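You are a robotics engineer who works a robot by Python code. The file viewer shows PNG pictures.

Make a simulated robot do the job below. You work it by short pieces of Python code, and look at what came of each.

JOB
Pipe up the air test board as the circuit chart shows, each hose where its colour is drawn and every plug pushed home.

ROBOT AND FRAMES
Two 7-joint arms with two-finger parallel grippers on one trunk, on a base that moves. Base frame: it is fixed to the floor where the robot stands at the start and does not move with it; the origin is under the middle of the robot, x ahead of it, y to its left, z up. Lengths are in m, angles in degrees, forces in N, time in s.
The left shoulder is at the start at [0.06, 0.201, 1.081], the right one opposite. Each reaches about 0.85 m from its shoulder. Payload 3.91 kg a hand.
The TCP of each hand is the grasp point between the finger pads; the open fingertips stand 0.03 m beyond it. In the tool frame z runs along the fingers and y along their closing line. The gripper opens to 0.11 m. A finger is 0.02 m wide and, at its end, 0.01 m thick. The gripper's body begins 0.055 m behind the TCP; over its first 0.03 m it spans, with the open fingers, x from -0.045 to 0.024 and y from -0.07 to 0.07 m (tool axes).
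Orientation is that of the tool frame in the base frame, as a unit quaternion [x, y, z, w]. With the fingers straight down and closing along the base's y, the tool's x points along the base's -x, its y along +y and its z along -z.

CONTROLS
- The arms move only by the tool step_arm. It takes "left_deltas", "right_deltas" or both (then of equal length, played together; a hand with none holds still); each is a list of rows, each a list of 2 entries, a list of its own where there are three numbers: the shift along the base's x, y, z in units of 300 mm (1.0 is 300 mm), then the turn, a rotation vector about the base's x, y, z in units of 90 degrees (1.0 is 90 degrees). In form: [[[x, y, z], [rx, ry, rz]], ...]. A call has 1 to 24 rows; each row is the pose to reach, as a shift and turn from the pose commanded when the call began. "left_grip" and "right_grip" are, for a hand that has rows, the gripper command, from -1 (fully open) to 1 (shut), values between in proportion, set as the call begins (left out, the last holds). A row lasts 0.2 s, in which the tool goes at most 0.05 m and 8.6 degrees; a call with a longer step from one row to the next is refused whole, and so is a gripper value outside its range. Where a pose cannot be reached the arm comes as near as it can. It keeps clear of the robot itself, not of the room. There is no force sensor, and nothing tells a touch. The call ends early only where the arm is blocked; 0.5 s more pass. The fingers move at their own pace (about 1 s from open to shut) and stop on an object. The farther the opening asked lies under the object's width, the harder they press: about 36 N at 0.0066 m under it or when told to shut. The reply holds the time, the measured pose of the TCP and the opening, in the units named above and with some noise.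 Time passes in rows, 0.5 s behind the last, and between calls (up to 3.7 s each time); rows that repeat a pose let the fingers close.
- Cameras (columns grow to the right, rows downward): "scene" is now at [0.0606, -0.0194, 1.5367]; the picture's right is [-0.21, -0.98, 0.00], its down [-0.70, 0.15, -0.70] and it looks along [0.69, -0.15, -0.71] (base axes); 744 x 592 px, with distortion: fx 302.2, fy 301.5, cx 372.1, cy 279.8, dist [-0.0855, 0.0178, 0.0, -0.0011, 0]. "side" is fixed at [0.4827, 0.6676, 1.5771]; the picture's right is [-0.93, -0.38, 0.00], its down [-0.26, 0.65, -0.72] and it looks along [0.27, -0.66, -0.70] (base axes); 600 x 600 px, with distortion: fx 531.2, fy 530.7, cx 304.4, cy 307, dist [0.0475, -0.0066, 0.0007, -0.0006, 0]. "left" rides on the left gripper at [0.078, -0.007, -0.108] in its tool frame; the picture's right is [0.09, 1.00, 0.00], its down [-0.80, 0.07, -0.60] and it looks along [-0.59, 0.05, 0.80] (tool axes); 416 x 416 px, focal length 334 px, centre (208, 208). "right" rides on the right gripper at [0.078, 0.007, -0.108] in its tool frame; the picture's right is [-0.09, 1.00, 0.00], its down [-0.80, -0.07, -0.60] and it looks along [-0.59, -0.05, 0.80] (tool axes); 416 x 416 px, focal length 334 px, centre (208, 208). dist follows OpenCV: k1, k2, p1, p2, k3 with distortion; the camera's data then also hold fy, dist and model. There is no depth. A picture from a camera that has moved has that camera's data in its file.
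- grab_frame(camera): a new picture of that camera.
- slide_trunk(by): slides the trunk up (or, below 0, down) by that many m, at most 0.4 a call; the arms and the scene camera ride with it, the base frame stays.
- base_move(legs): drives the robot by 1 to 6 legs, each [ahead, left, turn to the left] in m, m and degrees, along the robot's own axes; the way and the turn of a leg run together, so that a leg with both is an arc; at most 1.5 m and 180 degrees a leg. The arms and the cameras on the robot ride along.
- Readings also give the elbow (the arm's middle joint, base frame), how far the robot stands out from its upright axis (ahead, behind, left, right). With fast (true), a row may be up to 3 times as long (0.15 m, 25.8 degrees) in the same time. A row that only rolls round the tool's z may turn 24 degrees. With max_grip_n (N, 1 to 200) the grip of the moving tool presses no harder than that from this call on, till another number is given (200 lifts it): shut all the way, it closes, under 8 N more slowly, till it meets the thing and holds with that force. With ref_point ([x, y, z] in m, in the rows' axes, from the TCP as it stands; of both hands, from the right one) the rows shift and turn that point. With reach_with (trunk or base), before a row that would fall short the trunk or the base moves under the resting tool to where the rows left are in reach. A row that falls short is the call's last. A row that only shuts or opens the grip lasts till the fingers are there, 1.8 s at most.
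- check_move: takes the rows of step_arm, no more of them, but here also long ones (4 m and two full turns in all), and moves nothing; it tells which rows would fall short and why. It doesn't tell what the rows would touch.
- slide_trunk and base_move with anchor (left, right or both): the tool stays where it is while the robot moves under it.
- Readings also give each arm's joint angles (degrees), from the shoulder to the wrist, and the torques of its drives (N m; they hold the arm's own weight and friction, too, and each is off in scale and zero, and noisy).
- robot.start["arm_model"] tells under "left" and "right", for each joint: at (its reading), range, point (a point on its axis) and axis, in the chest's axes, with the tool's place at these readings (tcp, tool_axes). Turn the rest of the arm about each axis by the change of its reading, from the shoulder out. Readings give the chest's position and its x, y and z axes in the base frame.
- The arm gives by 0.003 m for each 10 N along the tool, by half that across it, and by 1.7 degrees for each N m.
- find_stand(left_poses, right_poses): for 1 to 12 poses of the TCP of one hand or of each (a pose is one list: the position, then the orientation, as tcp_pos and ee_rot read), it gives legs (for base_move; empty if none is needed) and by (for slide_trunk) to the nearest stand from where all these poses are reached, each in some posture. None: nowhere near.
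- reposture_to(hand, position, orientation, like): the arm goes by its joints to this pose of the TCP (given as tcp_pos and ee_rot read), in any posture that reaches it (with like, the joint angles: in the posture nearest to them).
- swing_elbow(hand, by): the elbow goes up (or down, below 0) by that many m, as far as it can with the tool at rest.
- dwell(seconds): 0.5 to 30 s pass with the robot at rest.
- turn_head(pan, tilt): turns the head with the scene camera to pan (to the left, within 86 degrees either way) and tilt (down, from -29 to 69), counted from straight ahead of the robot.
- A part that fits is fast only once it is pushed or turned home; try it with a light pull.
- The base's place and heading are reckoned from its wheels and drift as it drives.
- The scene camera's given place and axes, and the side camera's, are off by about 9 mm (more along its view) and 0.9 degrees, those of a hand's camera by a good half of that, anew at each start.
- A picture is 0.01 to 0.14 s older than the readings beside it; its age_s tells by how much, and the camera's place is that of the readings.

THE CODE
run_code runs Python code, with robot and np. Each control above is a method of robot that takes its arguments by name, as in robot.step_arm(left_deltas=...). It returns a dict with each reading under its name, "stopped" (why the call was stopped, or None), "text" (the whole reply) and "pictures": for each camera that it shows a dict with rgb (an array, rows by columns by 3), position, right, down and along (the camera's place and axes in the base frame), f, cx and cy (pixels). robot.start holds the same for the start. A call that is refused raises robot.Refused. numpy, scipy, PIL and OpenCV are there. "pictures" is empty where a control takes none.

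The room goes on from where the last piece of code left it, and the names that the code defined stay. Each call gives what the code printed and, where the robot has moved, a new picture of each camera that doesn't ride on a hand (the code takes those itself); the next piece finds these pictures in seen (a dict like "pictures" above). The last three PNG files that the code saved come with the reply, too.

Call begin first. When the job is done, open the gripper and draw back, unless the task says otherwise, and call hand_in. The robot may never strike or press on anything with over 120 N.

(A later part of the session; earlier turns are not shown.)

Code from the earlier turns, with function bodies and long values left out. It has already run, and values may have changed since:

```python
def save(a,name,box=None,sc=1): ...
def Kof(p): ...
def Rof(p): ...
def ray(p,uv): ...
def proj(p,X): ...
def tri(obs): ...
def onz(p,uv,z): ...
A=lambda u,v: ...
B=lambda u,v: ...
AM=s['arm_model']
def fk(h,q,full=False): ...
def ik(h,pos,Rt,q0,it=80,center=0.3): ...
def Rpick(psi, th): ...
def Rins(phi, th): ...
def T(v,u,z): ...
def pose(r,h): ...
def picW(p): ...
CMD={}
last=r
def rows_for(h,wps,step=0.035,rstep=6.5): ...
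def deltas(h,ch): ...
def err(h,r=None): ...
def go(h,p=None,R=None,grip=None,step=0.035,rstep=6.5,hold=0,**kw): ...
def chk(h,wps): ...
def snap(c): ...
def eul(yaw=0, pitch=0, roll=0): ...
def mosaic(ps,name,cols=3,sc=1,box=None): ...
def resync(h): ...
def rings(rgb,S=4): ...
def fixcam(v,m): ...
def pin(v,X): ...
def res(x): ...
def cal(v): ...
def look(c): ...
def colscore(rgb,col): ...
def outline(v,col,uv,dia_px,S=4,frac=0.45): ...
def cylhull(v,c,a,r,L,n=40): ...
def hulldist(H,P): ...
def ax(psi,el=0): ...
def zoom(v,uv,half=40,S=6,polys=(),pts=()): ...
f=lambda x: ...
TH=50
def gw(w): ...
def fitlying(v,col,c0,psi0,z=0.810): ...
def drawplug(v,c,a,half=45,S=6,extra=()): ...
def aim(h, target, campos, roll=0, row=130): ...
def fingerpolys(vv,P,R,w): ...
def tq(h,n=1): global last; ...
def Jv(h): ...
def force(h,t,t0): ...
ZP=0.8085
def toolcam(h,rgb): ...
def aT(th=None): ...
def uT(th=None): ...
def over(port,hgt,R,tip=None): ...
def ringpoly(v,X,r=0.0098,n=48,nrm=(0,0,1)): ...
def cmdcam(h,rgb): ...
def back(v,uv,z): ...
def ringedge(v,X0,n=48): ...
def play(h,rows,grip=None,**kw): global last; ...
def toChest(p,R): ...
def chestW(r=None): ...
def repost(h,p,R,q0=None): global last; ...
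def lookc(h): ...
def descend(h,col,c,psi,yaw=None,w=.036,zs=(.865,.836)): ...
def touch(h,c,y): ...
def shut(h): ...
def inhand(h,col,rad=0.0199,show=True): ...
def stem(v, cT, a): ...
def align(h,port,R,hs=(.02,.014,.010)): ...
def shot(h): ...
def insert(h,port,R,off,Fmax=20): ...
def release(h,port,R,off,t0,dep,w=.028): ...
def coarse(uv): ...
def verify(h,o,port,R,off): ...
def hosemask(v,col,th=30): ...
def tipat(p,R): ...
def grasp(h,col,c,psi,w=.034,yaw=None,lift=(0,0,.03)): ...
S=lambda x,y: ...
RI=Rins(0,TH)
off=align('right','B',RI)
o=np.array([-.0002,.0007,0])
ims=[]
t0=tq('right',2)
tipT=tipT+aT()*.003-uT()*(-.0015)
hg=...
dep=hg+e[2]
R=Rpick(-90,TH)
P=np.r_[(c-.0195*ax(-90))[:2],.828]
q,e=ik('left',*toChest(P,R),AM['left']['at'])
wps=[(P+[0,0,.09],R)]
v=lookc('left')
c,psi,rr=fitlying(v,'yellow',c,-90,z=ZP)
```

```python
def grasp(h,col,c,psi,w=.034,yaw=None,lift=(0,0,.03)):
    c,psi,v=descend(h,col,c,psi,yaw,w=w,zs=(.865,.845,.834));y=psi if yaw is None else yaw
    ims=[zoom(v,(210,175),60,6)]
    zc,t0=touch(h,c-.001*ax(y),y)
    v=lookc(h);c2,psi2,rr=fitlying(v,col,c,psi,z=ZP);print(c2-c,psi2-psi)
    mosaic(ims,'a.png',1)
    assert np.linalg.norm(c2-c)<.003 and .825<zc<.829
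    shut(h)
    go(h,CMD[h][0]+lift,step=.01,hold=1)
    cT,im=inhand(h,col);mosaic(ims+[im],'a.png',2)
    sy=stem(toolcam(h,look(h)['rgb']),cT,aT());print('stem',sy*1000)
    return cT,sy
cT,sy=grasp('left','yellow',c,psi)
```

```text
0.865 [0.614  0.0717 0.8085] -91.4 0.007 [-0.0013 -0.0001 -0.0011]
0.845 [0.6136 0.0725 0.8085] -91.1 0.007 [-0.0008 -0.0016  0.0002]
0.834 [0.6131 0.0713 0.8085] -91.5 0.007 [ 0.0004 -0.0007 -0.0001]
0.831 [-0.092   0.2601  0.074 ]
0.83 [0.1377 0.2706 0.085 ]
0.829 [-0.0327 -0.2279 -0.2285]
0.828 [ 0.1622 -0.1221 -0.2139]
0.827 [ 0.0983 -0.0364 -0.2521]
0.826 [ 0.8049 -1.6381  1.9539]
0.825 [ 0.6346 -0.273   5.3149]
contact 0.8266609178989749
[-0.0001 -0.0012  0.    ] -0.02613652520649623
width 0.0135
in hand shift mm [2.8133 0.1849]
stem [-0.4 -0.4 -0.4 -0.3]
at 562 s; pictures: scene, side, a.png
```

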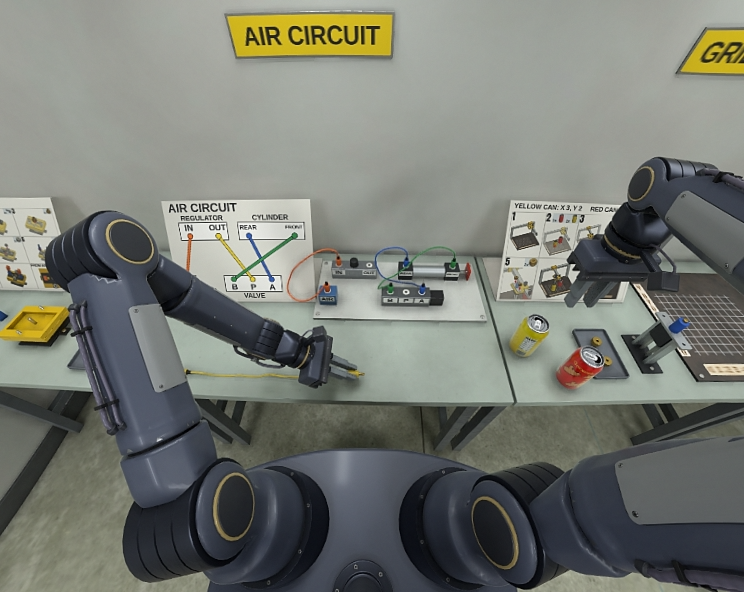

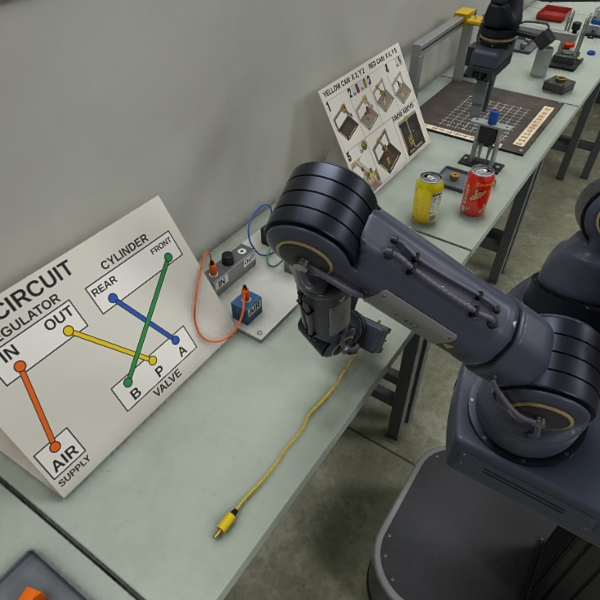

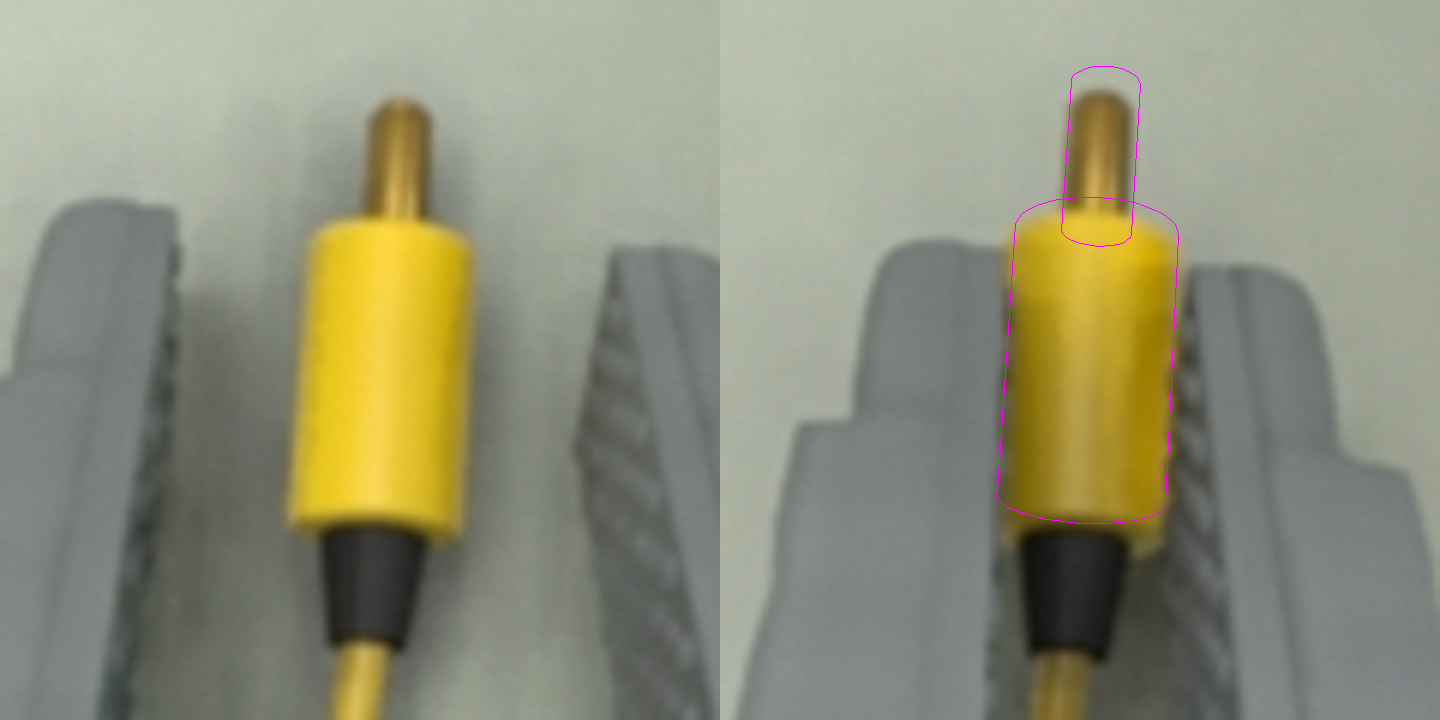

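```python
cT=(0.0195+.0012)*aT()-.0199*uT()+[0,-.0002,0];tipT=cT+aT()*.026
RI=Rins(5,TH);R0=CMD['left'][1]
wps=[(np.array([.70,-.08,.88]),R0),(np.array([.72,-.19,.94]),R0),(np.array([.80,-.08,1.02]),RI),(np.array([.90,.05,1.0]),RI),(over('OUT',.04,RI),RI),(over('OUT',-.025,RI),RI)]
print(chk('left',wps))
go('right',[.60,-.44,1.14],eul(0,0))
go('left',*wps[0],step=.02);go('left',*wps[1],step=.02,hold=1);print(last['left_joint angles'])
```

```text
every row is in reach
[-32.2, 63.0, -0.7, 82.1, 56.7, 32.0, 72.4]
at 568 s; pictures: scene, side
```

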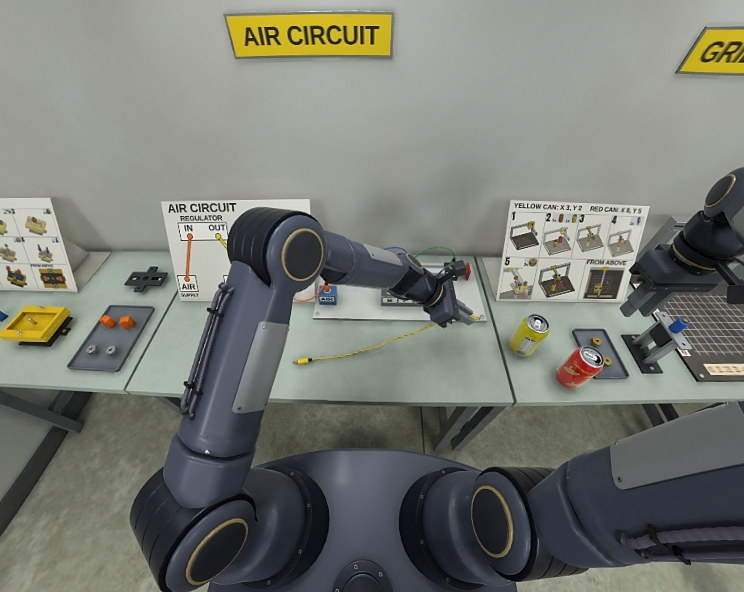

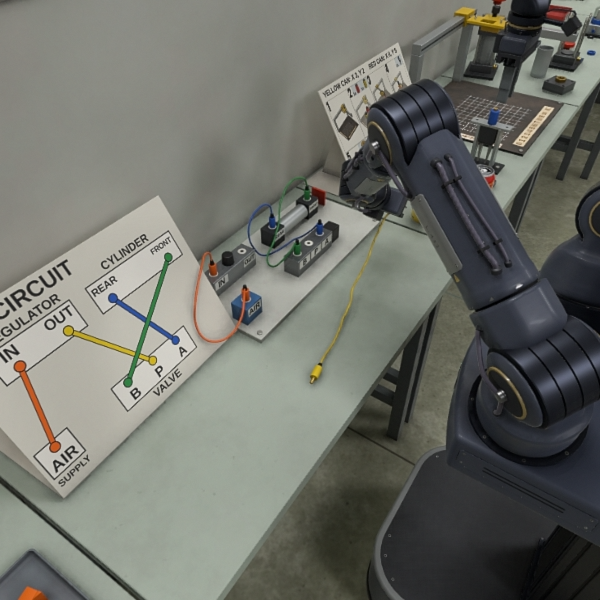

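```python
go('left',[.70,-.235,1.03],R0,step=.015,hold=1);print(last['left_joint angles'])
ims=[look('side')['rgb'][150:450,150:450]]
go('left',[.80,-.10,1.03],RI,step=.015,rstep=5,hold=1);print(last['left_joint angles']);ims.append(look('side')['rgb'][150:450,150:450])
go('left',[.89,.04,1.0],RI,step=.015,hold=1);ims.append(look('side')['rgb'][150:450,150:450])
pO,RO=aim('right',[.90,.05,.87],np.array([.66,-.36,1.06]),row=110);print(pO);go('right',pO,RO,grip=-1)
mosaic(ims,'a.png',3,2)
mosaic([look('right')['rgb'][280::-1,::-1],look('left')['rgb'][280::-1,::-1]],'b.png',2,2)
```

```text
[-44.1, 56.6, -6.7, 77.7, 51.5, 37.2, 90.5]
[-69.4, 63.2, -41.7, 77.4, -13.6, 35.8, 59.3]
[ 0.7331 -0.2471  1.0444]
at 581 s; pictures: scene, side, a.png, b.png
```

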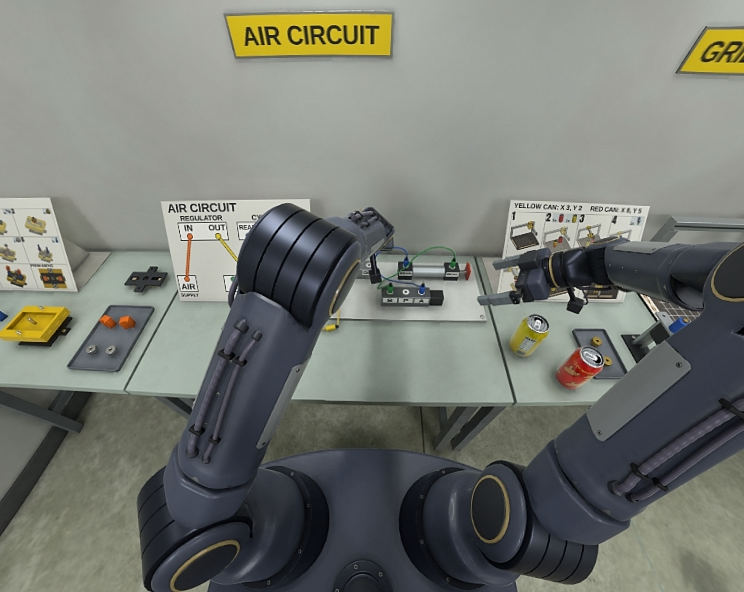

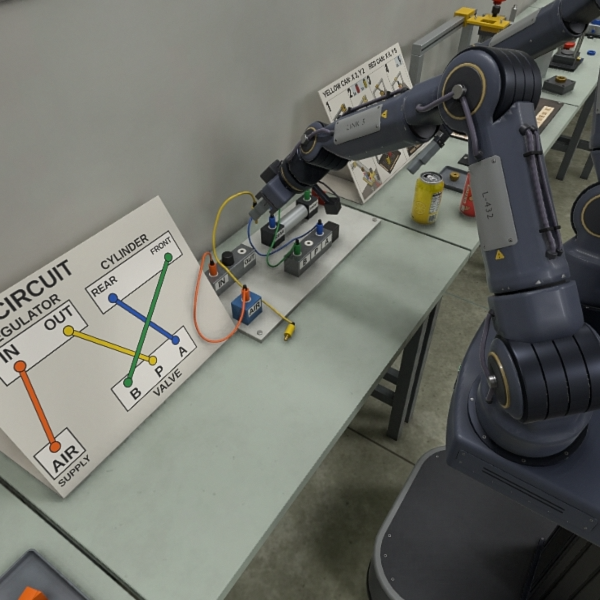

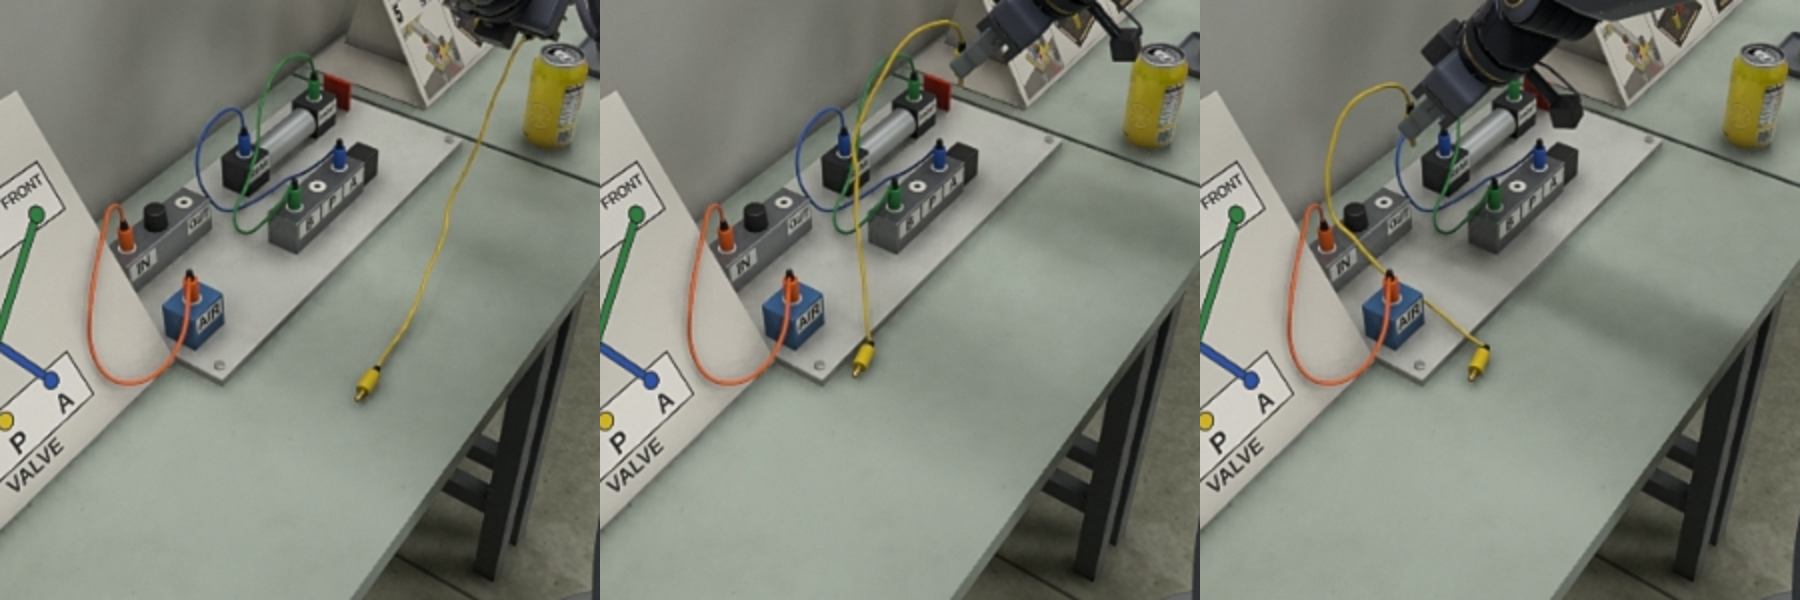

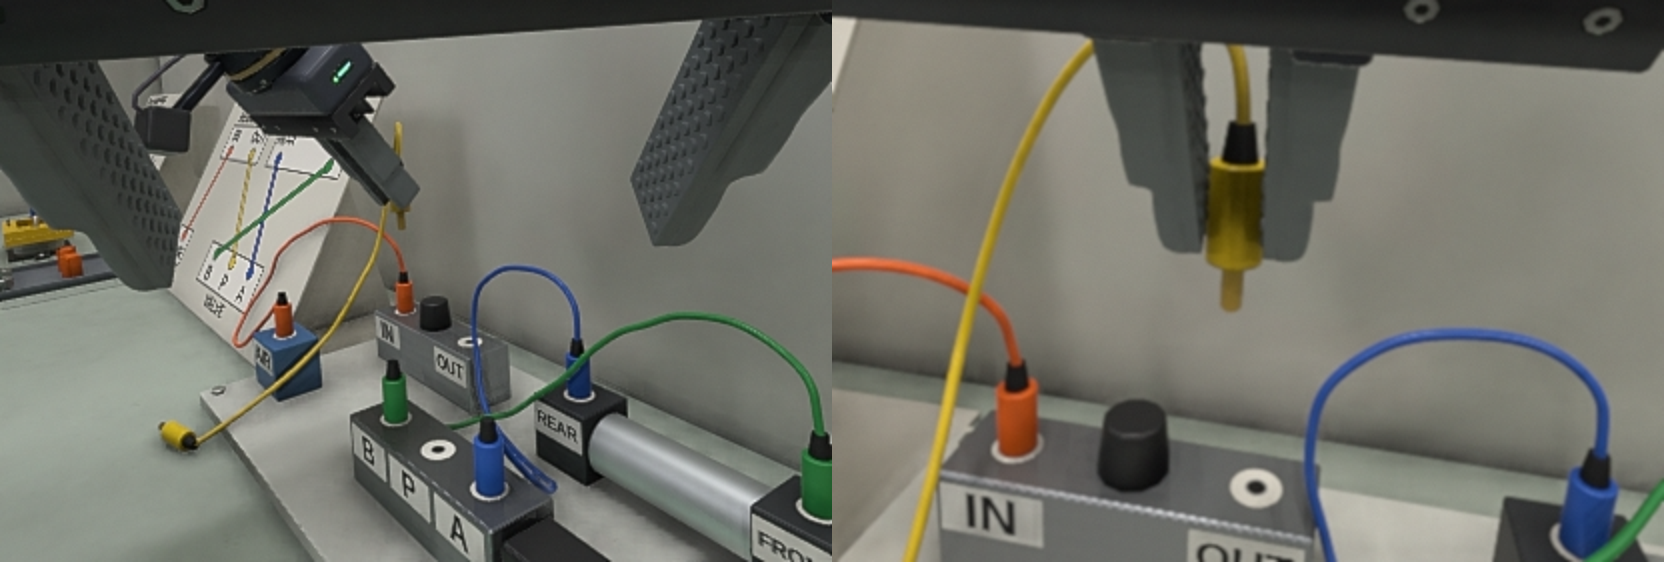

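```python
go('left',over('OUT',.04,RI)+[-.02,.005,0],RI,step=.012,hold=1)
go('left',over('OUT',.025,RI),RI,step=.008,hold=1);print(last['left_joint angles'])
off=align('left','OUT',RI)
verify('left','right','OUT',RI,off)
mosaic([look('right')['rgb'][280::-1,::-1],look('left')['rgb'][280::-1,::-1]],'c.png',2,2)
```

```text
[-41.5, 70.1, -36.3, 69.1, -14.8, 20.5, 45.6]
0.02 plane [0.4338 0.0416 0.    ] size [ 4.3549  0.6368 -2.5301] 48 err [-0.5302 -0.8347  0.0361]
0.014 plane [-0.0573 -0.2831  0.    ] size [ 3.4014  0.2364 -2.1074] 48 err [ 0.1243  0.515  -0.6639]
0.01 plane [0.3379 0.5051 0.    ] size [ 6.248  1.42  -3.443] 48 err [-0.372  -0.6002 -1.1639]
off [1.9176 0.3708 0.    ]
at 587 s; pictures: scene, side, a.png, b.png, c.png
```

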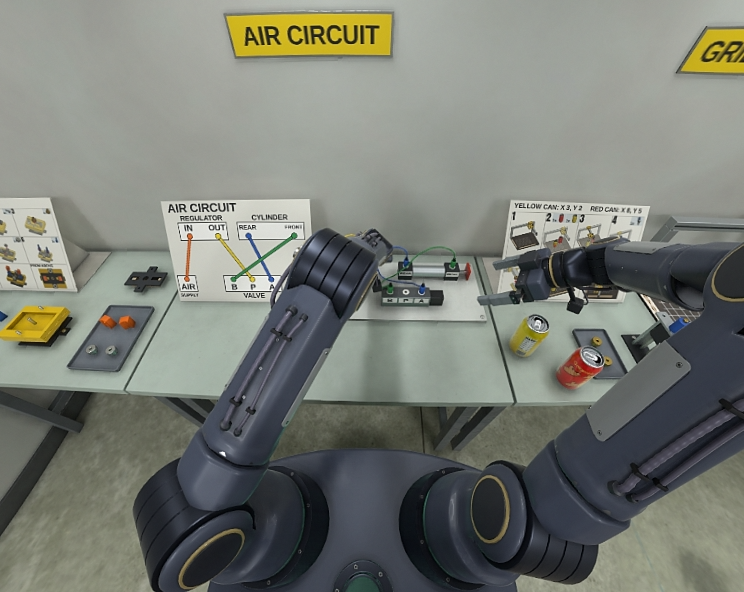

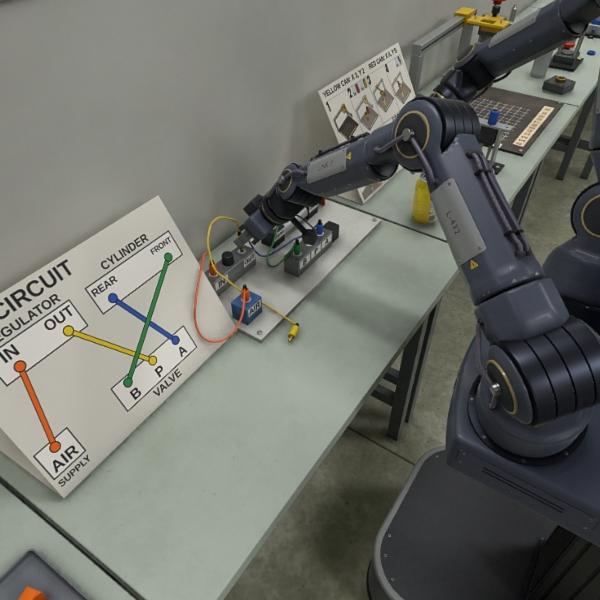

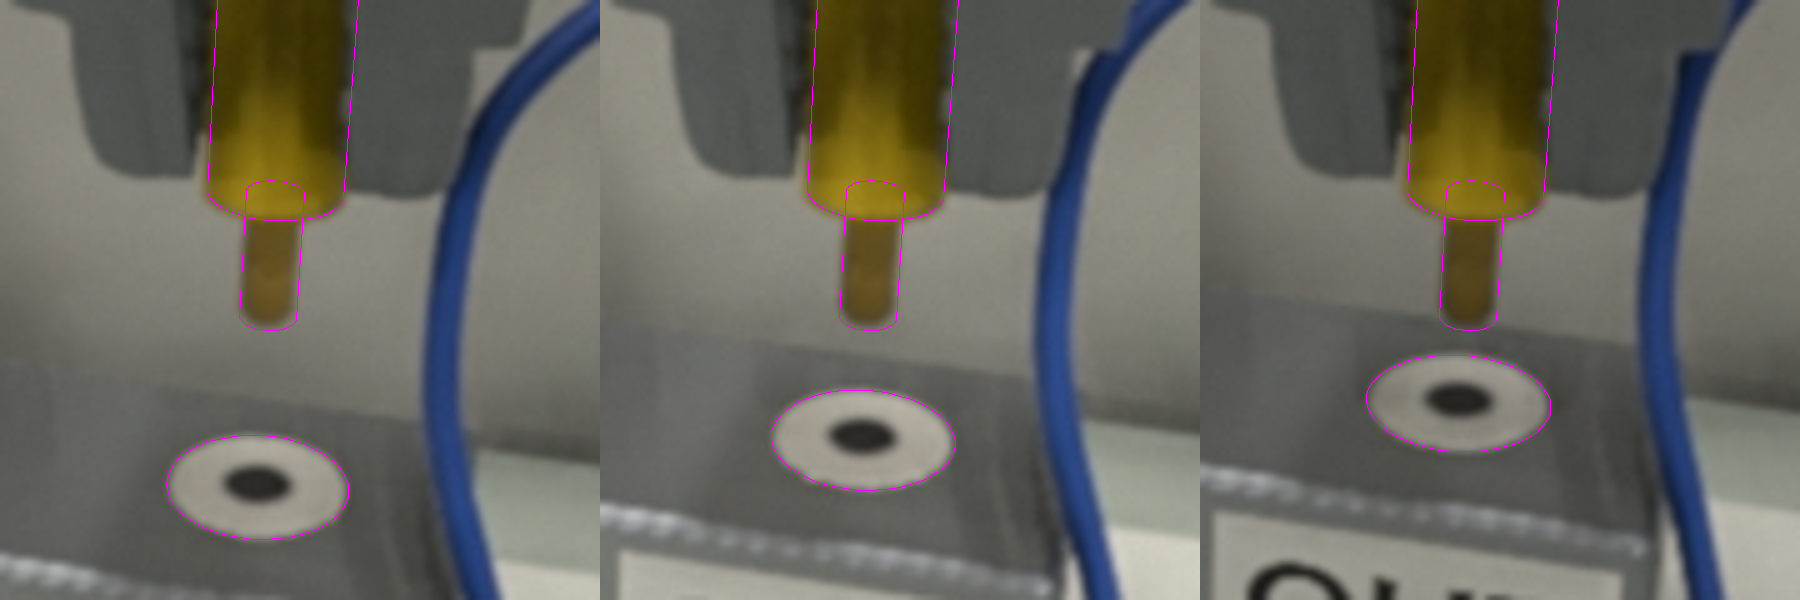

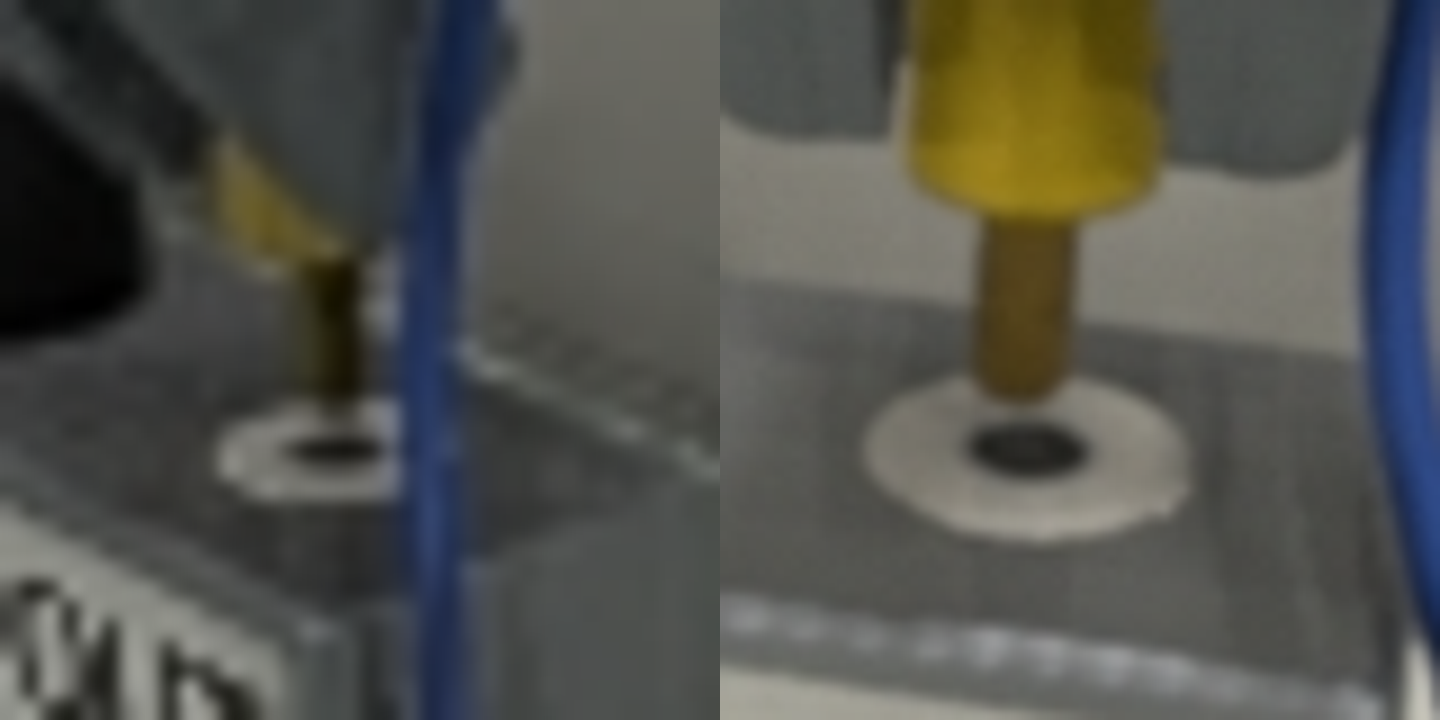

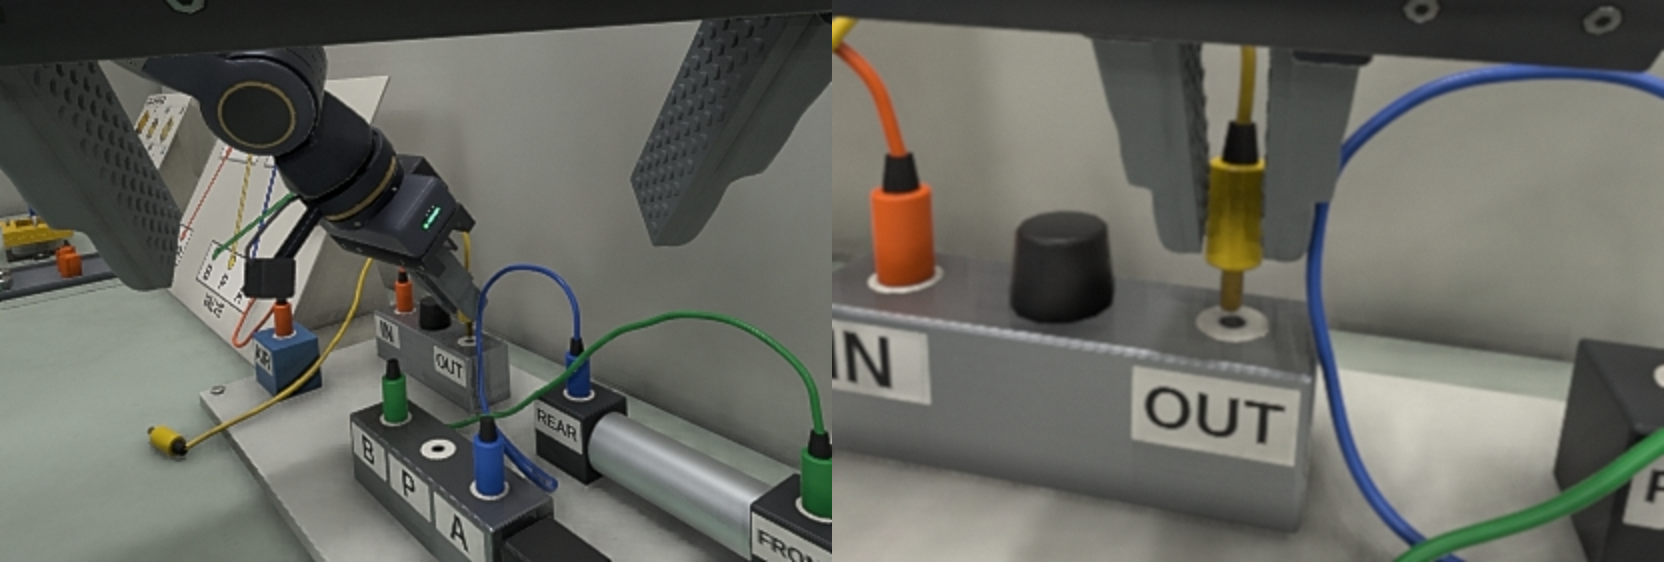

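```python
off=np.array([.0013,.0001,0])
off2,t0,hg,dep,e=insert('left','OUT',RI,off)
```

```text
0.0 off [1.3 0.1] depth -0.5 F [ 0.1  0.1 -0. ]
-2.0 off [1.3 0.1] depth 2.0 F [ 0.1 -0.  -0.2]
-4.0 off [1.3 0.1] depth 3.4 F [-0.5 -0.7  1.5]
-6.0 off [1.3 0.1] depth 4.4 F [-0.  -0.7  2.6]
-8.0 off [1.3 0.1] depth 5.9 F [-0.8 -0.3  5.1]
-10.0 off [1.2 0. ] depth 8.5 F [-0.3 -1.8  4.1]
-12.0 off [ 1.1 -0.2] depth 8.5 F [-0.4 -0.6  5.9]
-14.0 off [ 1.1 -0.2] depth 10.4 F [-4.   0.2  9.3]
-16.0 off [ 0.5 -0.2] depth 10.6 F [-2.4  0.6 10.8]
-18.0 off [ 0.1 -0.1] depth 10.9 F [-0.7  1.1 12.8]
-20.0 off [0.  0.1] depth 13.8 F [-0.1 -0.6 10.2]
-22.0 off [0.  0.1] depth 15.5 F [-0.2  0.9 12.6]
-24.0 off [-0.   0.2] depth 15.6 F [-0.7  0.4 16. ]
-26.0 off [-0.1  0.3] depth 15.6 F [-1.4  2.3 19.7]
-28.0 off [-0.3  0.6] depth 15.7 F [-0.6  1.5 23. ]
at 604 s; pictures: scene, side, a.png
```

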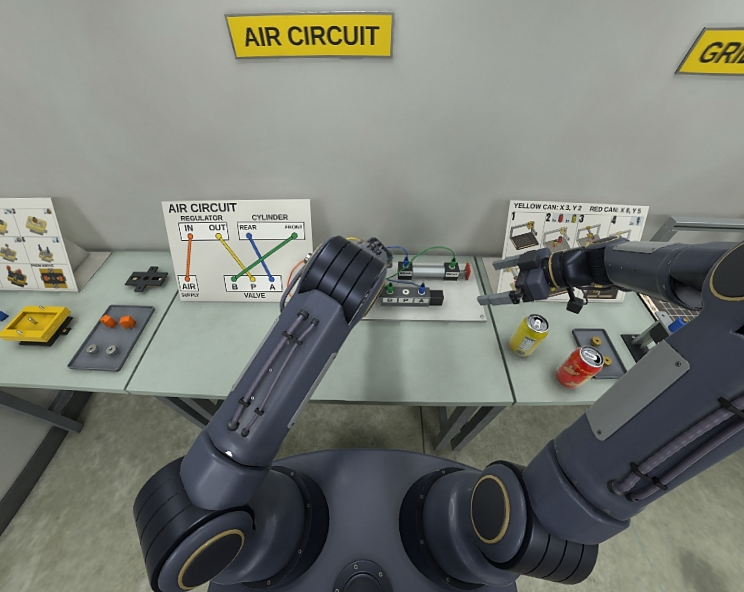

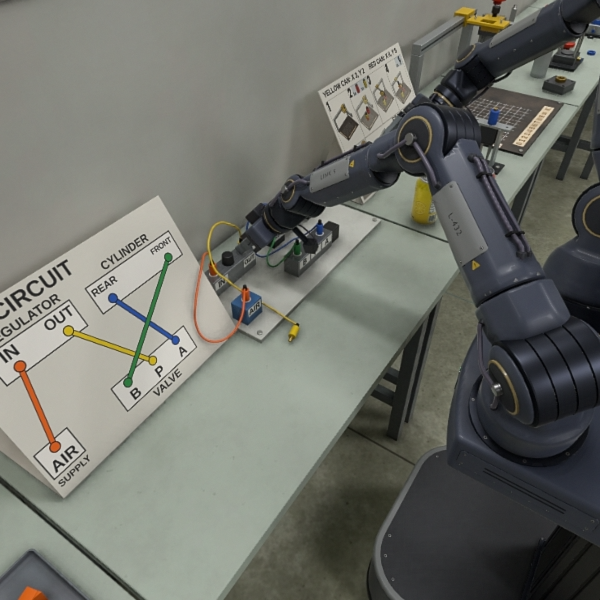

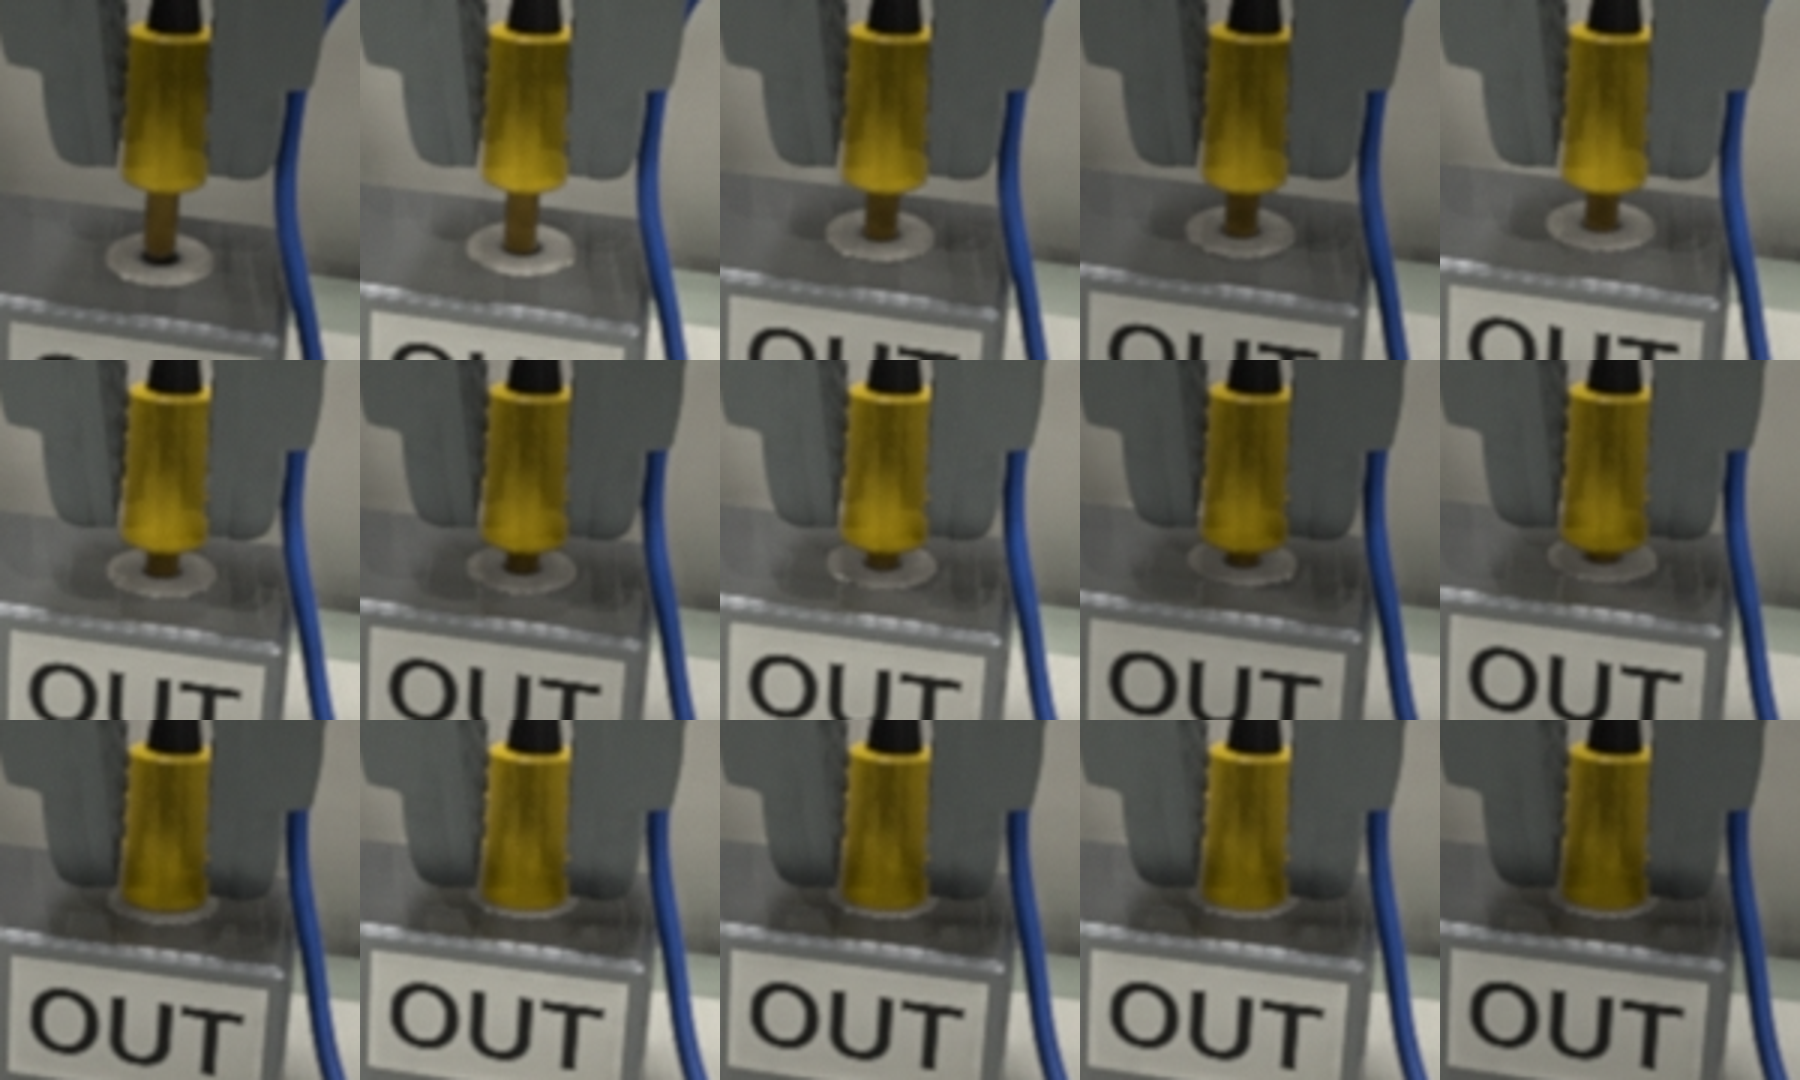

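```python
release('left','OUT',RI,np.array([.0008,-.0001,0]),t0,dep,w=.024)
go('left',[.76,.08,1.06],eul(0,20),step=.025);go('left',[.68,.25,1.11],eul(0,0));print(last['left_joint angles'])
repost('left',[.62,.42,1.13],eul(0,0))
sc=look('scene');save(sc['rgb'],'c.png',(280,230,520,400),6)
```

```text
pull -18.7 depth 15.4 [-0.8 -1.2  6.7]
pull -14.7 depth 15.3 [ 3.7 -1.4 -1. ]
pull -13.2 depth 15.2 [ 5.3 -2.  -4.8]
0.0235 [ 0.3 -0.  -0.1]
[-38.4, 15.0, -33.8, 96.7, -12.0, 73.1, 9.0]
left like [  3.   1. -12.  96. -20.  78. -12.] 0.0 got [-11.4, 0.8, -26.8, 96.3, -19.4, 78.3, -11.9] None (array([-0.0009, -0.0008, -0.0009]), array([-0.011 ,  0.1141,  0.0922]))
at 619 s; pictures: scene, side, a.png, b.png, c.png
```

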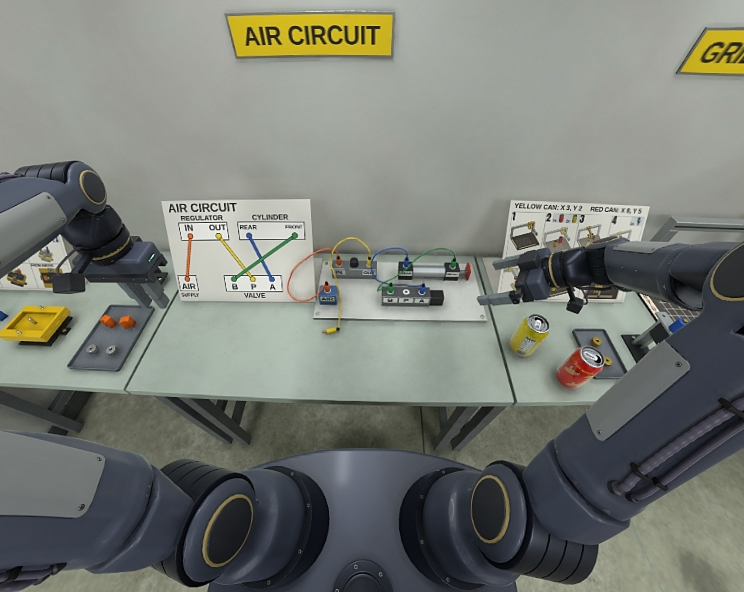

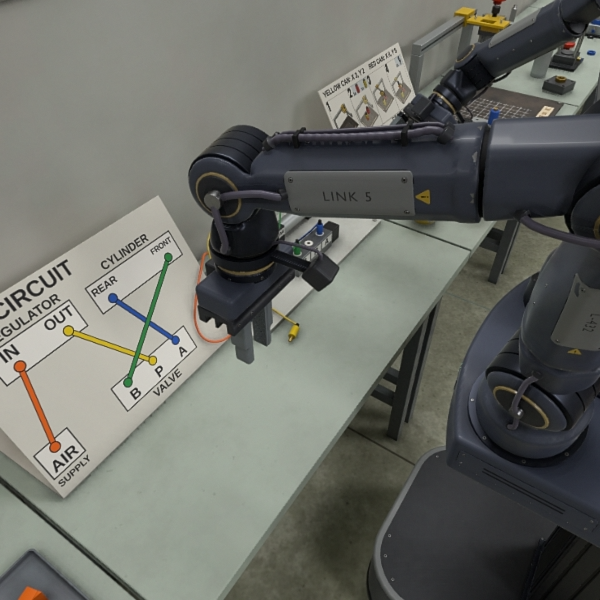

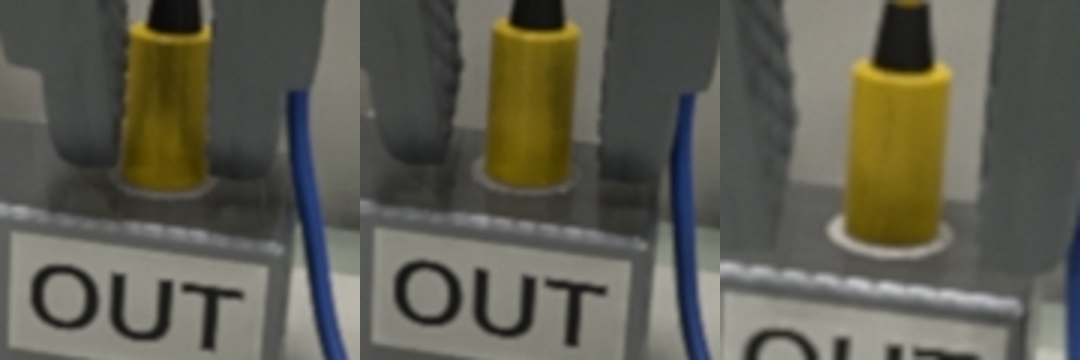

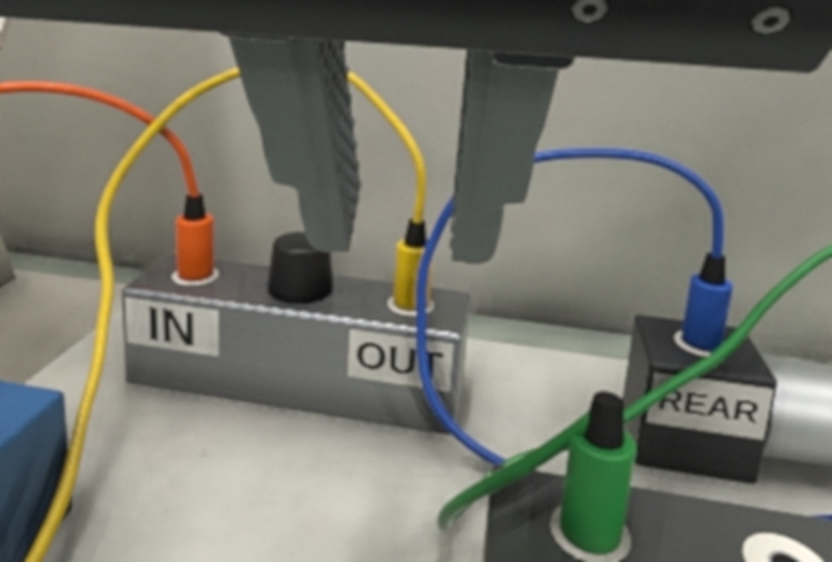

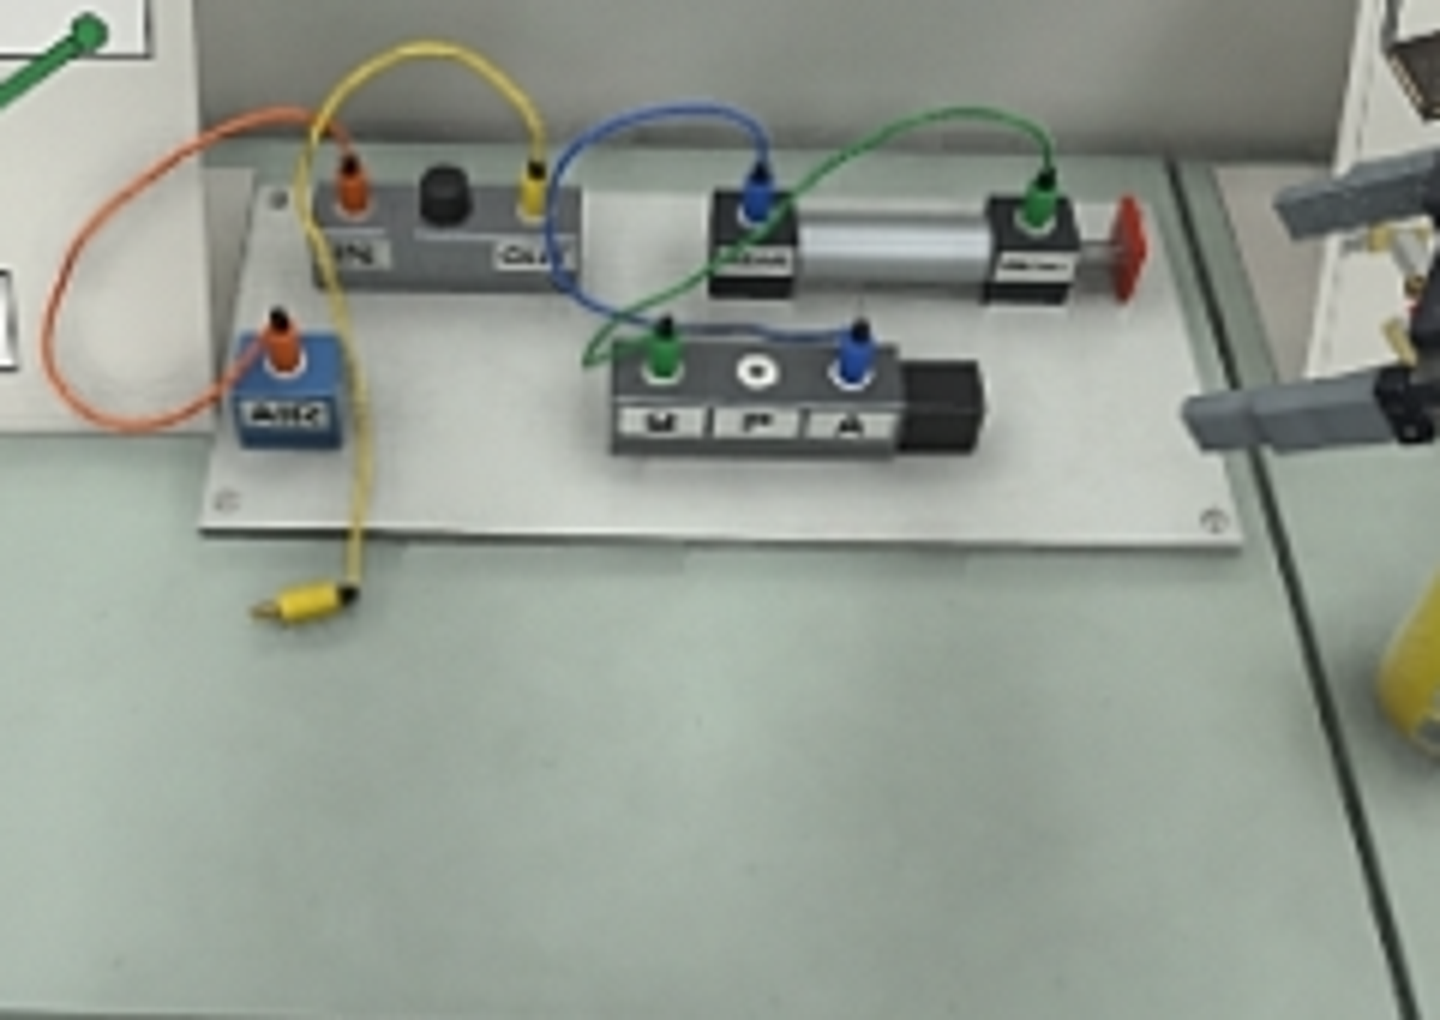

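```python
c=coarse(S(310,603));tp=coarse(S(252,613));bt=coarse(S(357,594));psi=np.degrees(np.arctan2(*(tp-bt)[1::-1]));print(c,psi)
R=Rpick(psi,TH);P=np.r_[(c-.0195*ax(psi))[:2],.828]
go('right',[.68,-.18,1.10],eul(0,0),grip=gw(.03));print(last['right_joint angles'])
repost('right',[.68,-.05,1.06],eul(-30,-5))
wps=[(P+[0,0,.09],R)];print(chk('right',wps+[(P,R)]))
go('right',*wps[0],hold=1);print(last['right_joint angles'])
v=lookc('right');save(v['rgb'],'b.png',None,2)
c,psi,rr=fitlying(v,'yellow',c,psi,z=ZP);print(c,psi,rr);mosaic([drawplug(v,c,ax(psi))],'a.png',1)
R=Rpick(psi,TH);P=np.r_[(c-.0205*ax(psi))[:2],.828]
print([P+R@np.array(q) for q in [(-.045,.07,-.055),(-.045,.07,-.11),(.024,.07,-.055)]])
```

```text
[0.7563 0.1416 0.8085] 102.11240835392216
[-32.9, 14.9, -28.3, 97.8, -13.8, 71.4, 9.8]
right like [-31.  27. -11.  97. -11.  68.  56.] 0.0 got [-32.2, 26.5, -12.4, 96.5, -10.2, 68.3, 55.8] None (array([-0.0007, -0.0002, -0.0021]), array([-0.0481, -0.0925, -0.0049]))
every row is in reach
[-11.3, 60.3, 3.1, 80.8, 38.3, 48.9, 64.4]
[0.7531 0.1409 0.8085] 105.20848783817962 0.006966218777736818
[array([0.8446, 0.0709, 0.8289]), array([0.8557, 0.0303, 0.8642]), array([0.833 , 0.1137, 0.8817])]
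at 627 s; pictures: scene, side, b.png, a.png
```

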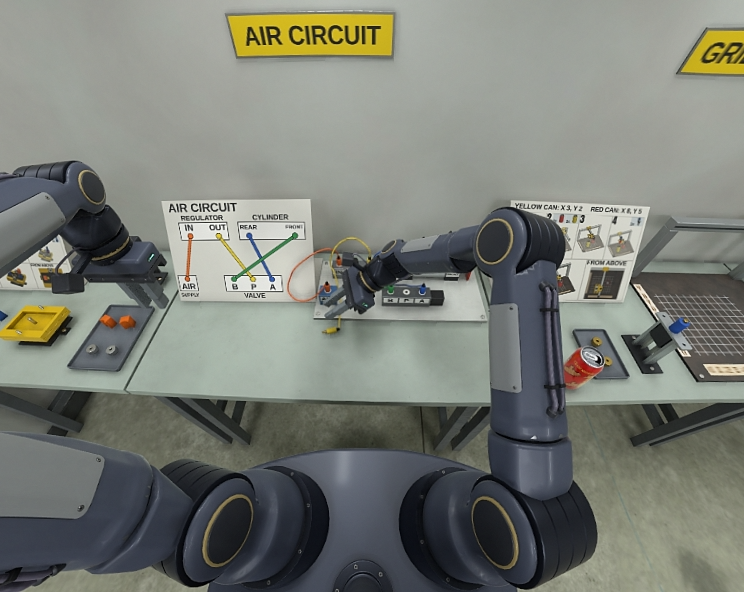

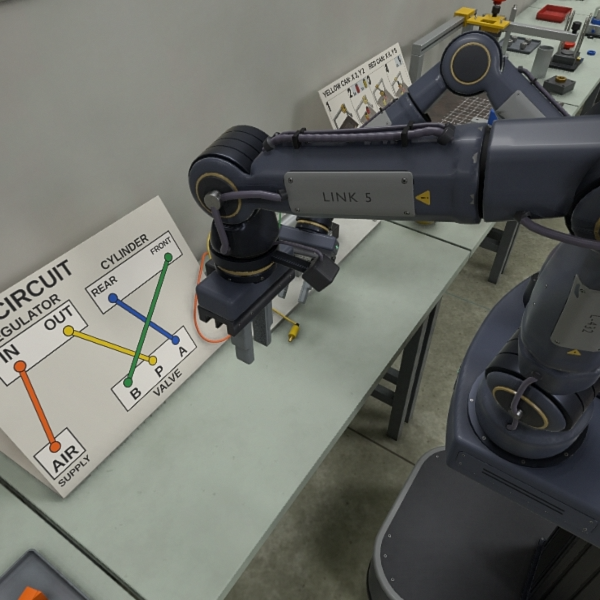

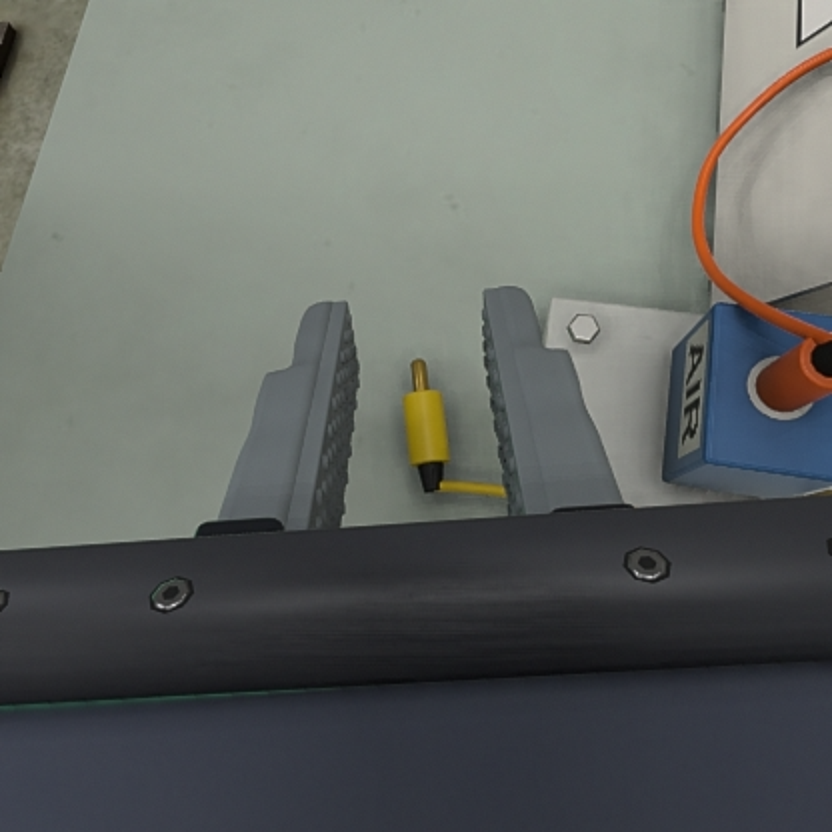

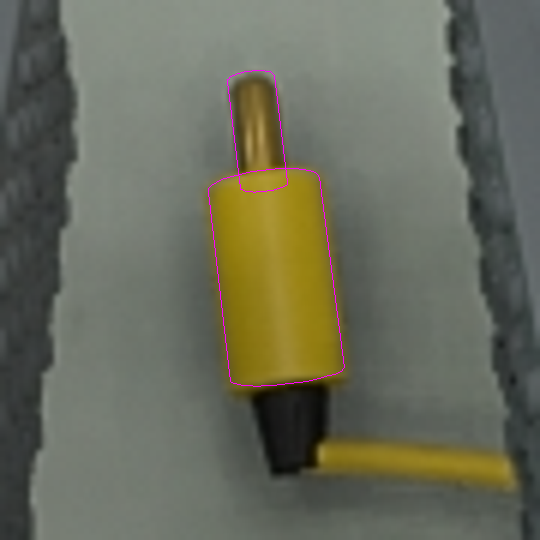

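```python
cT,sy=grasp('right','yellow',c,psi,w=.028,lift=(-.005,0,.025))
```

```text
0.865 [0.7532 0.1418 0.8085] 105.0 0.0071 [-0.0004  0.0002 -0.0012]
0.845 [0.7538 0.1426 0.8085] 104.7 0.0071 [-0.0008 -0.0014 -0.0007]
0.834 [0.7537 0.1416 0.8085] 104.6 0.007 [-0.0012  0.0001  0.0016]
0.831 [-0.1389 -0.2251  0.1477]
0.83 [ 0.0831 -0.3714  0.4666]
0.829 [ 0.0068 -0.3152  0.3072]
0.828 [-0.04   -0.3394  0.4095]
0.827 [-1.6743  0.4174  2.7   ]
contact 0.827843740516698
[-0.0016 -0.0001  0.    ] 0.3503211391349197
width 0.0131
in hand shift mm [ 0.54   -0.0444]
stem [0.1 0.1 0.1 0.1]
at 641 s; pictures: scene, side, a.png
```

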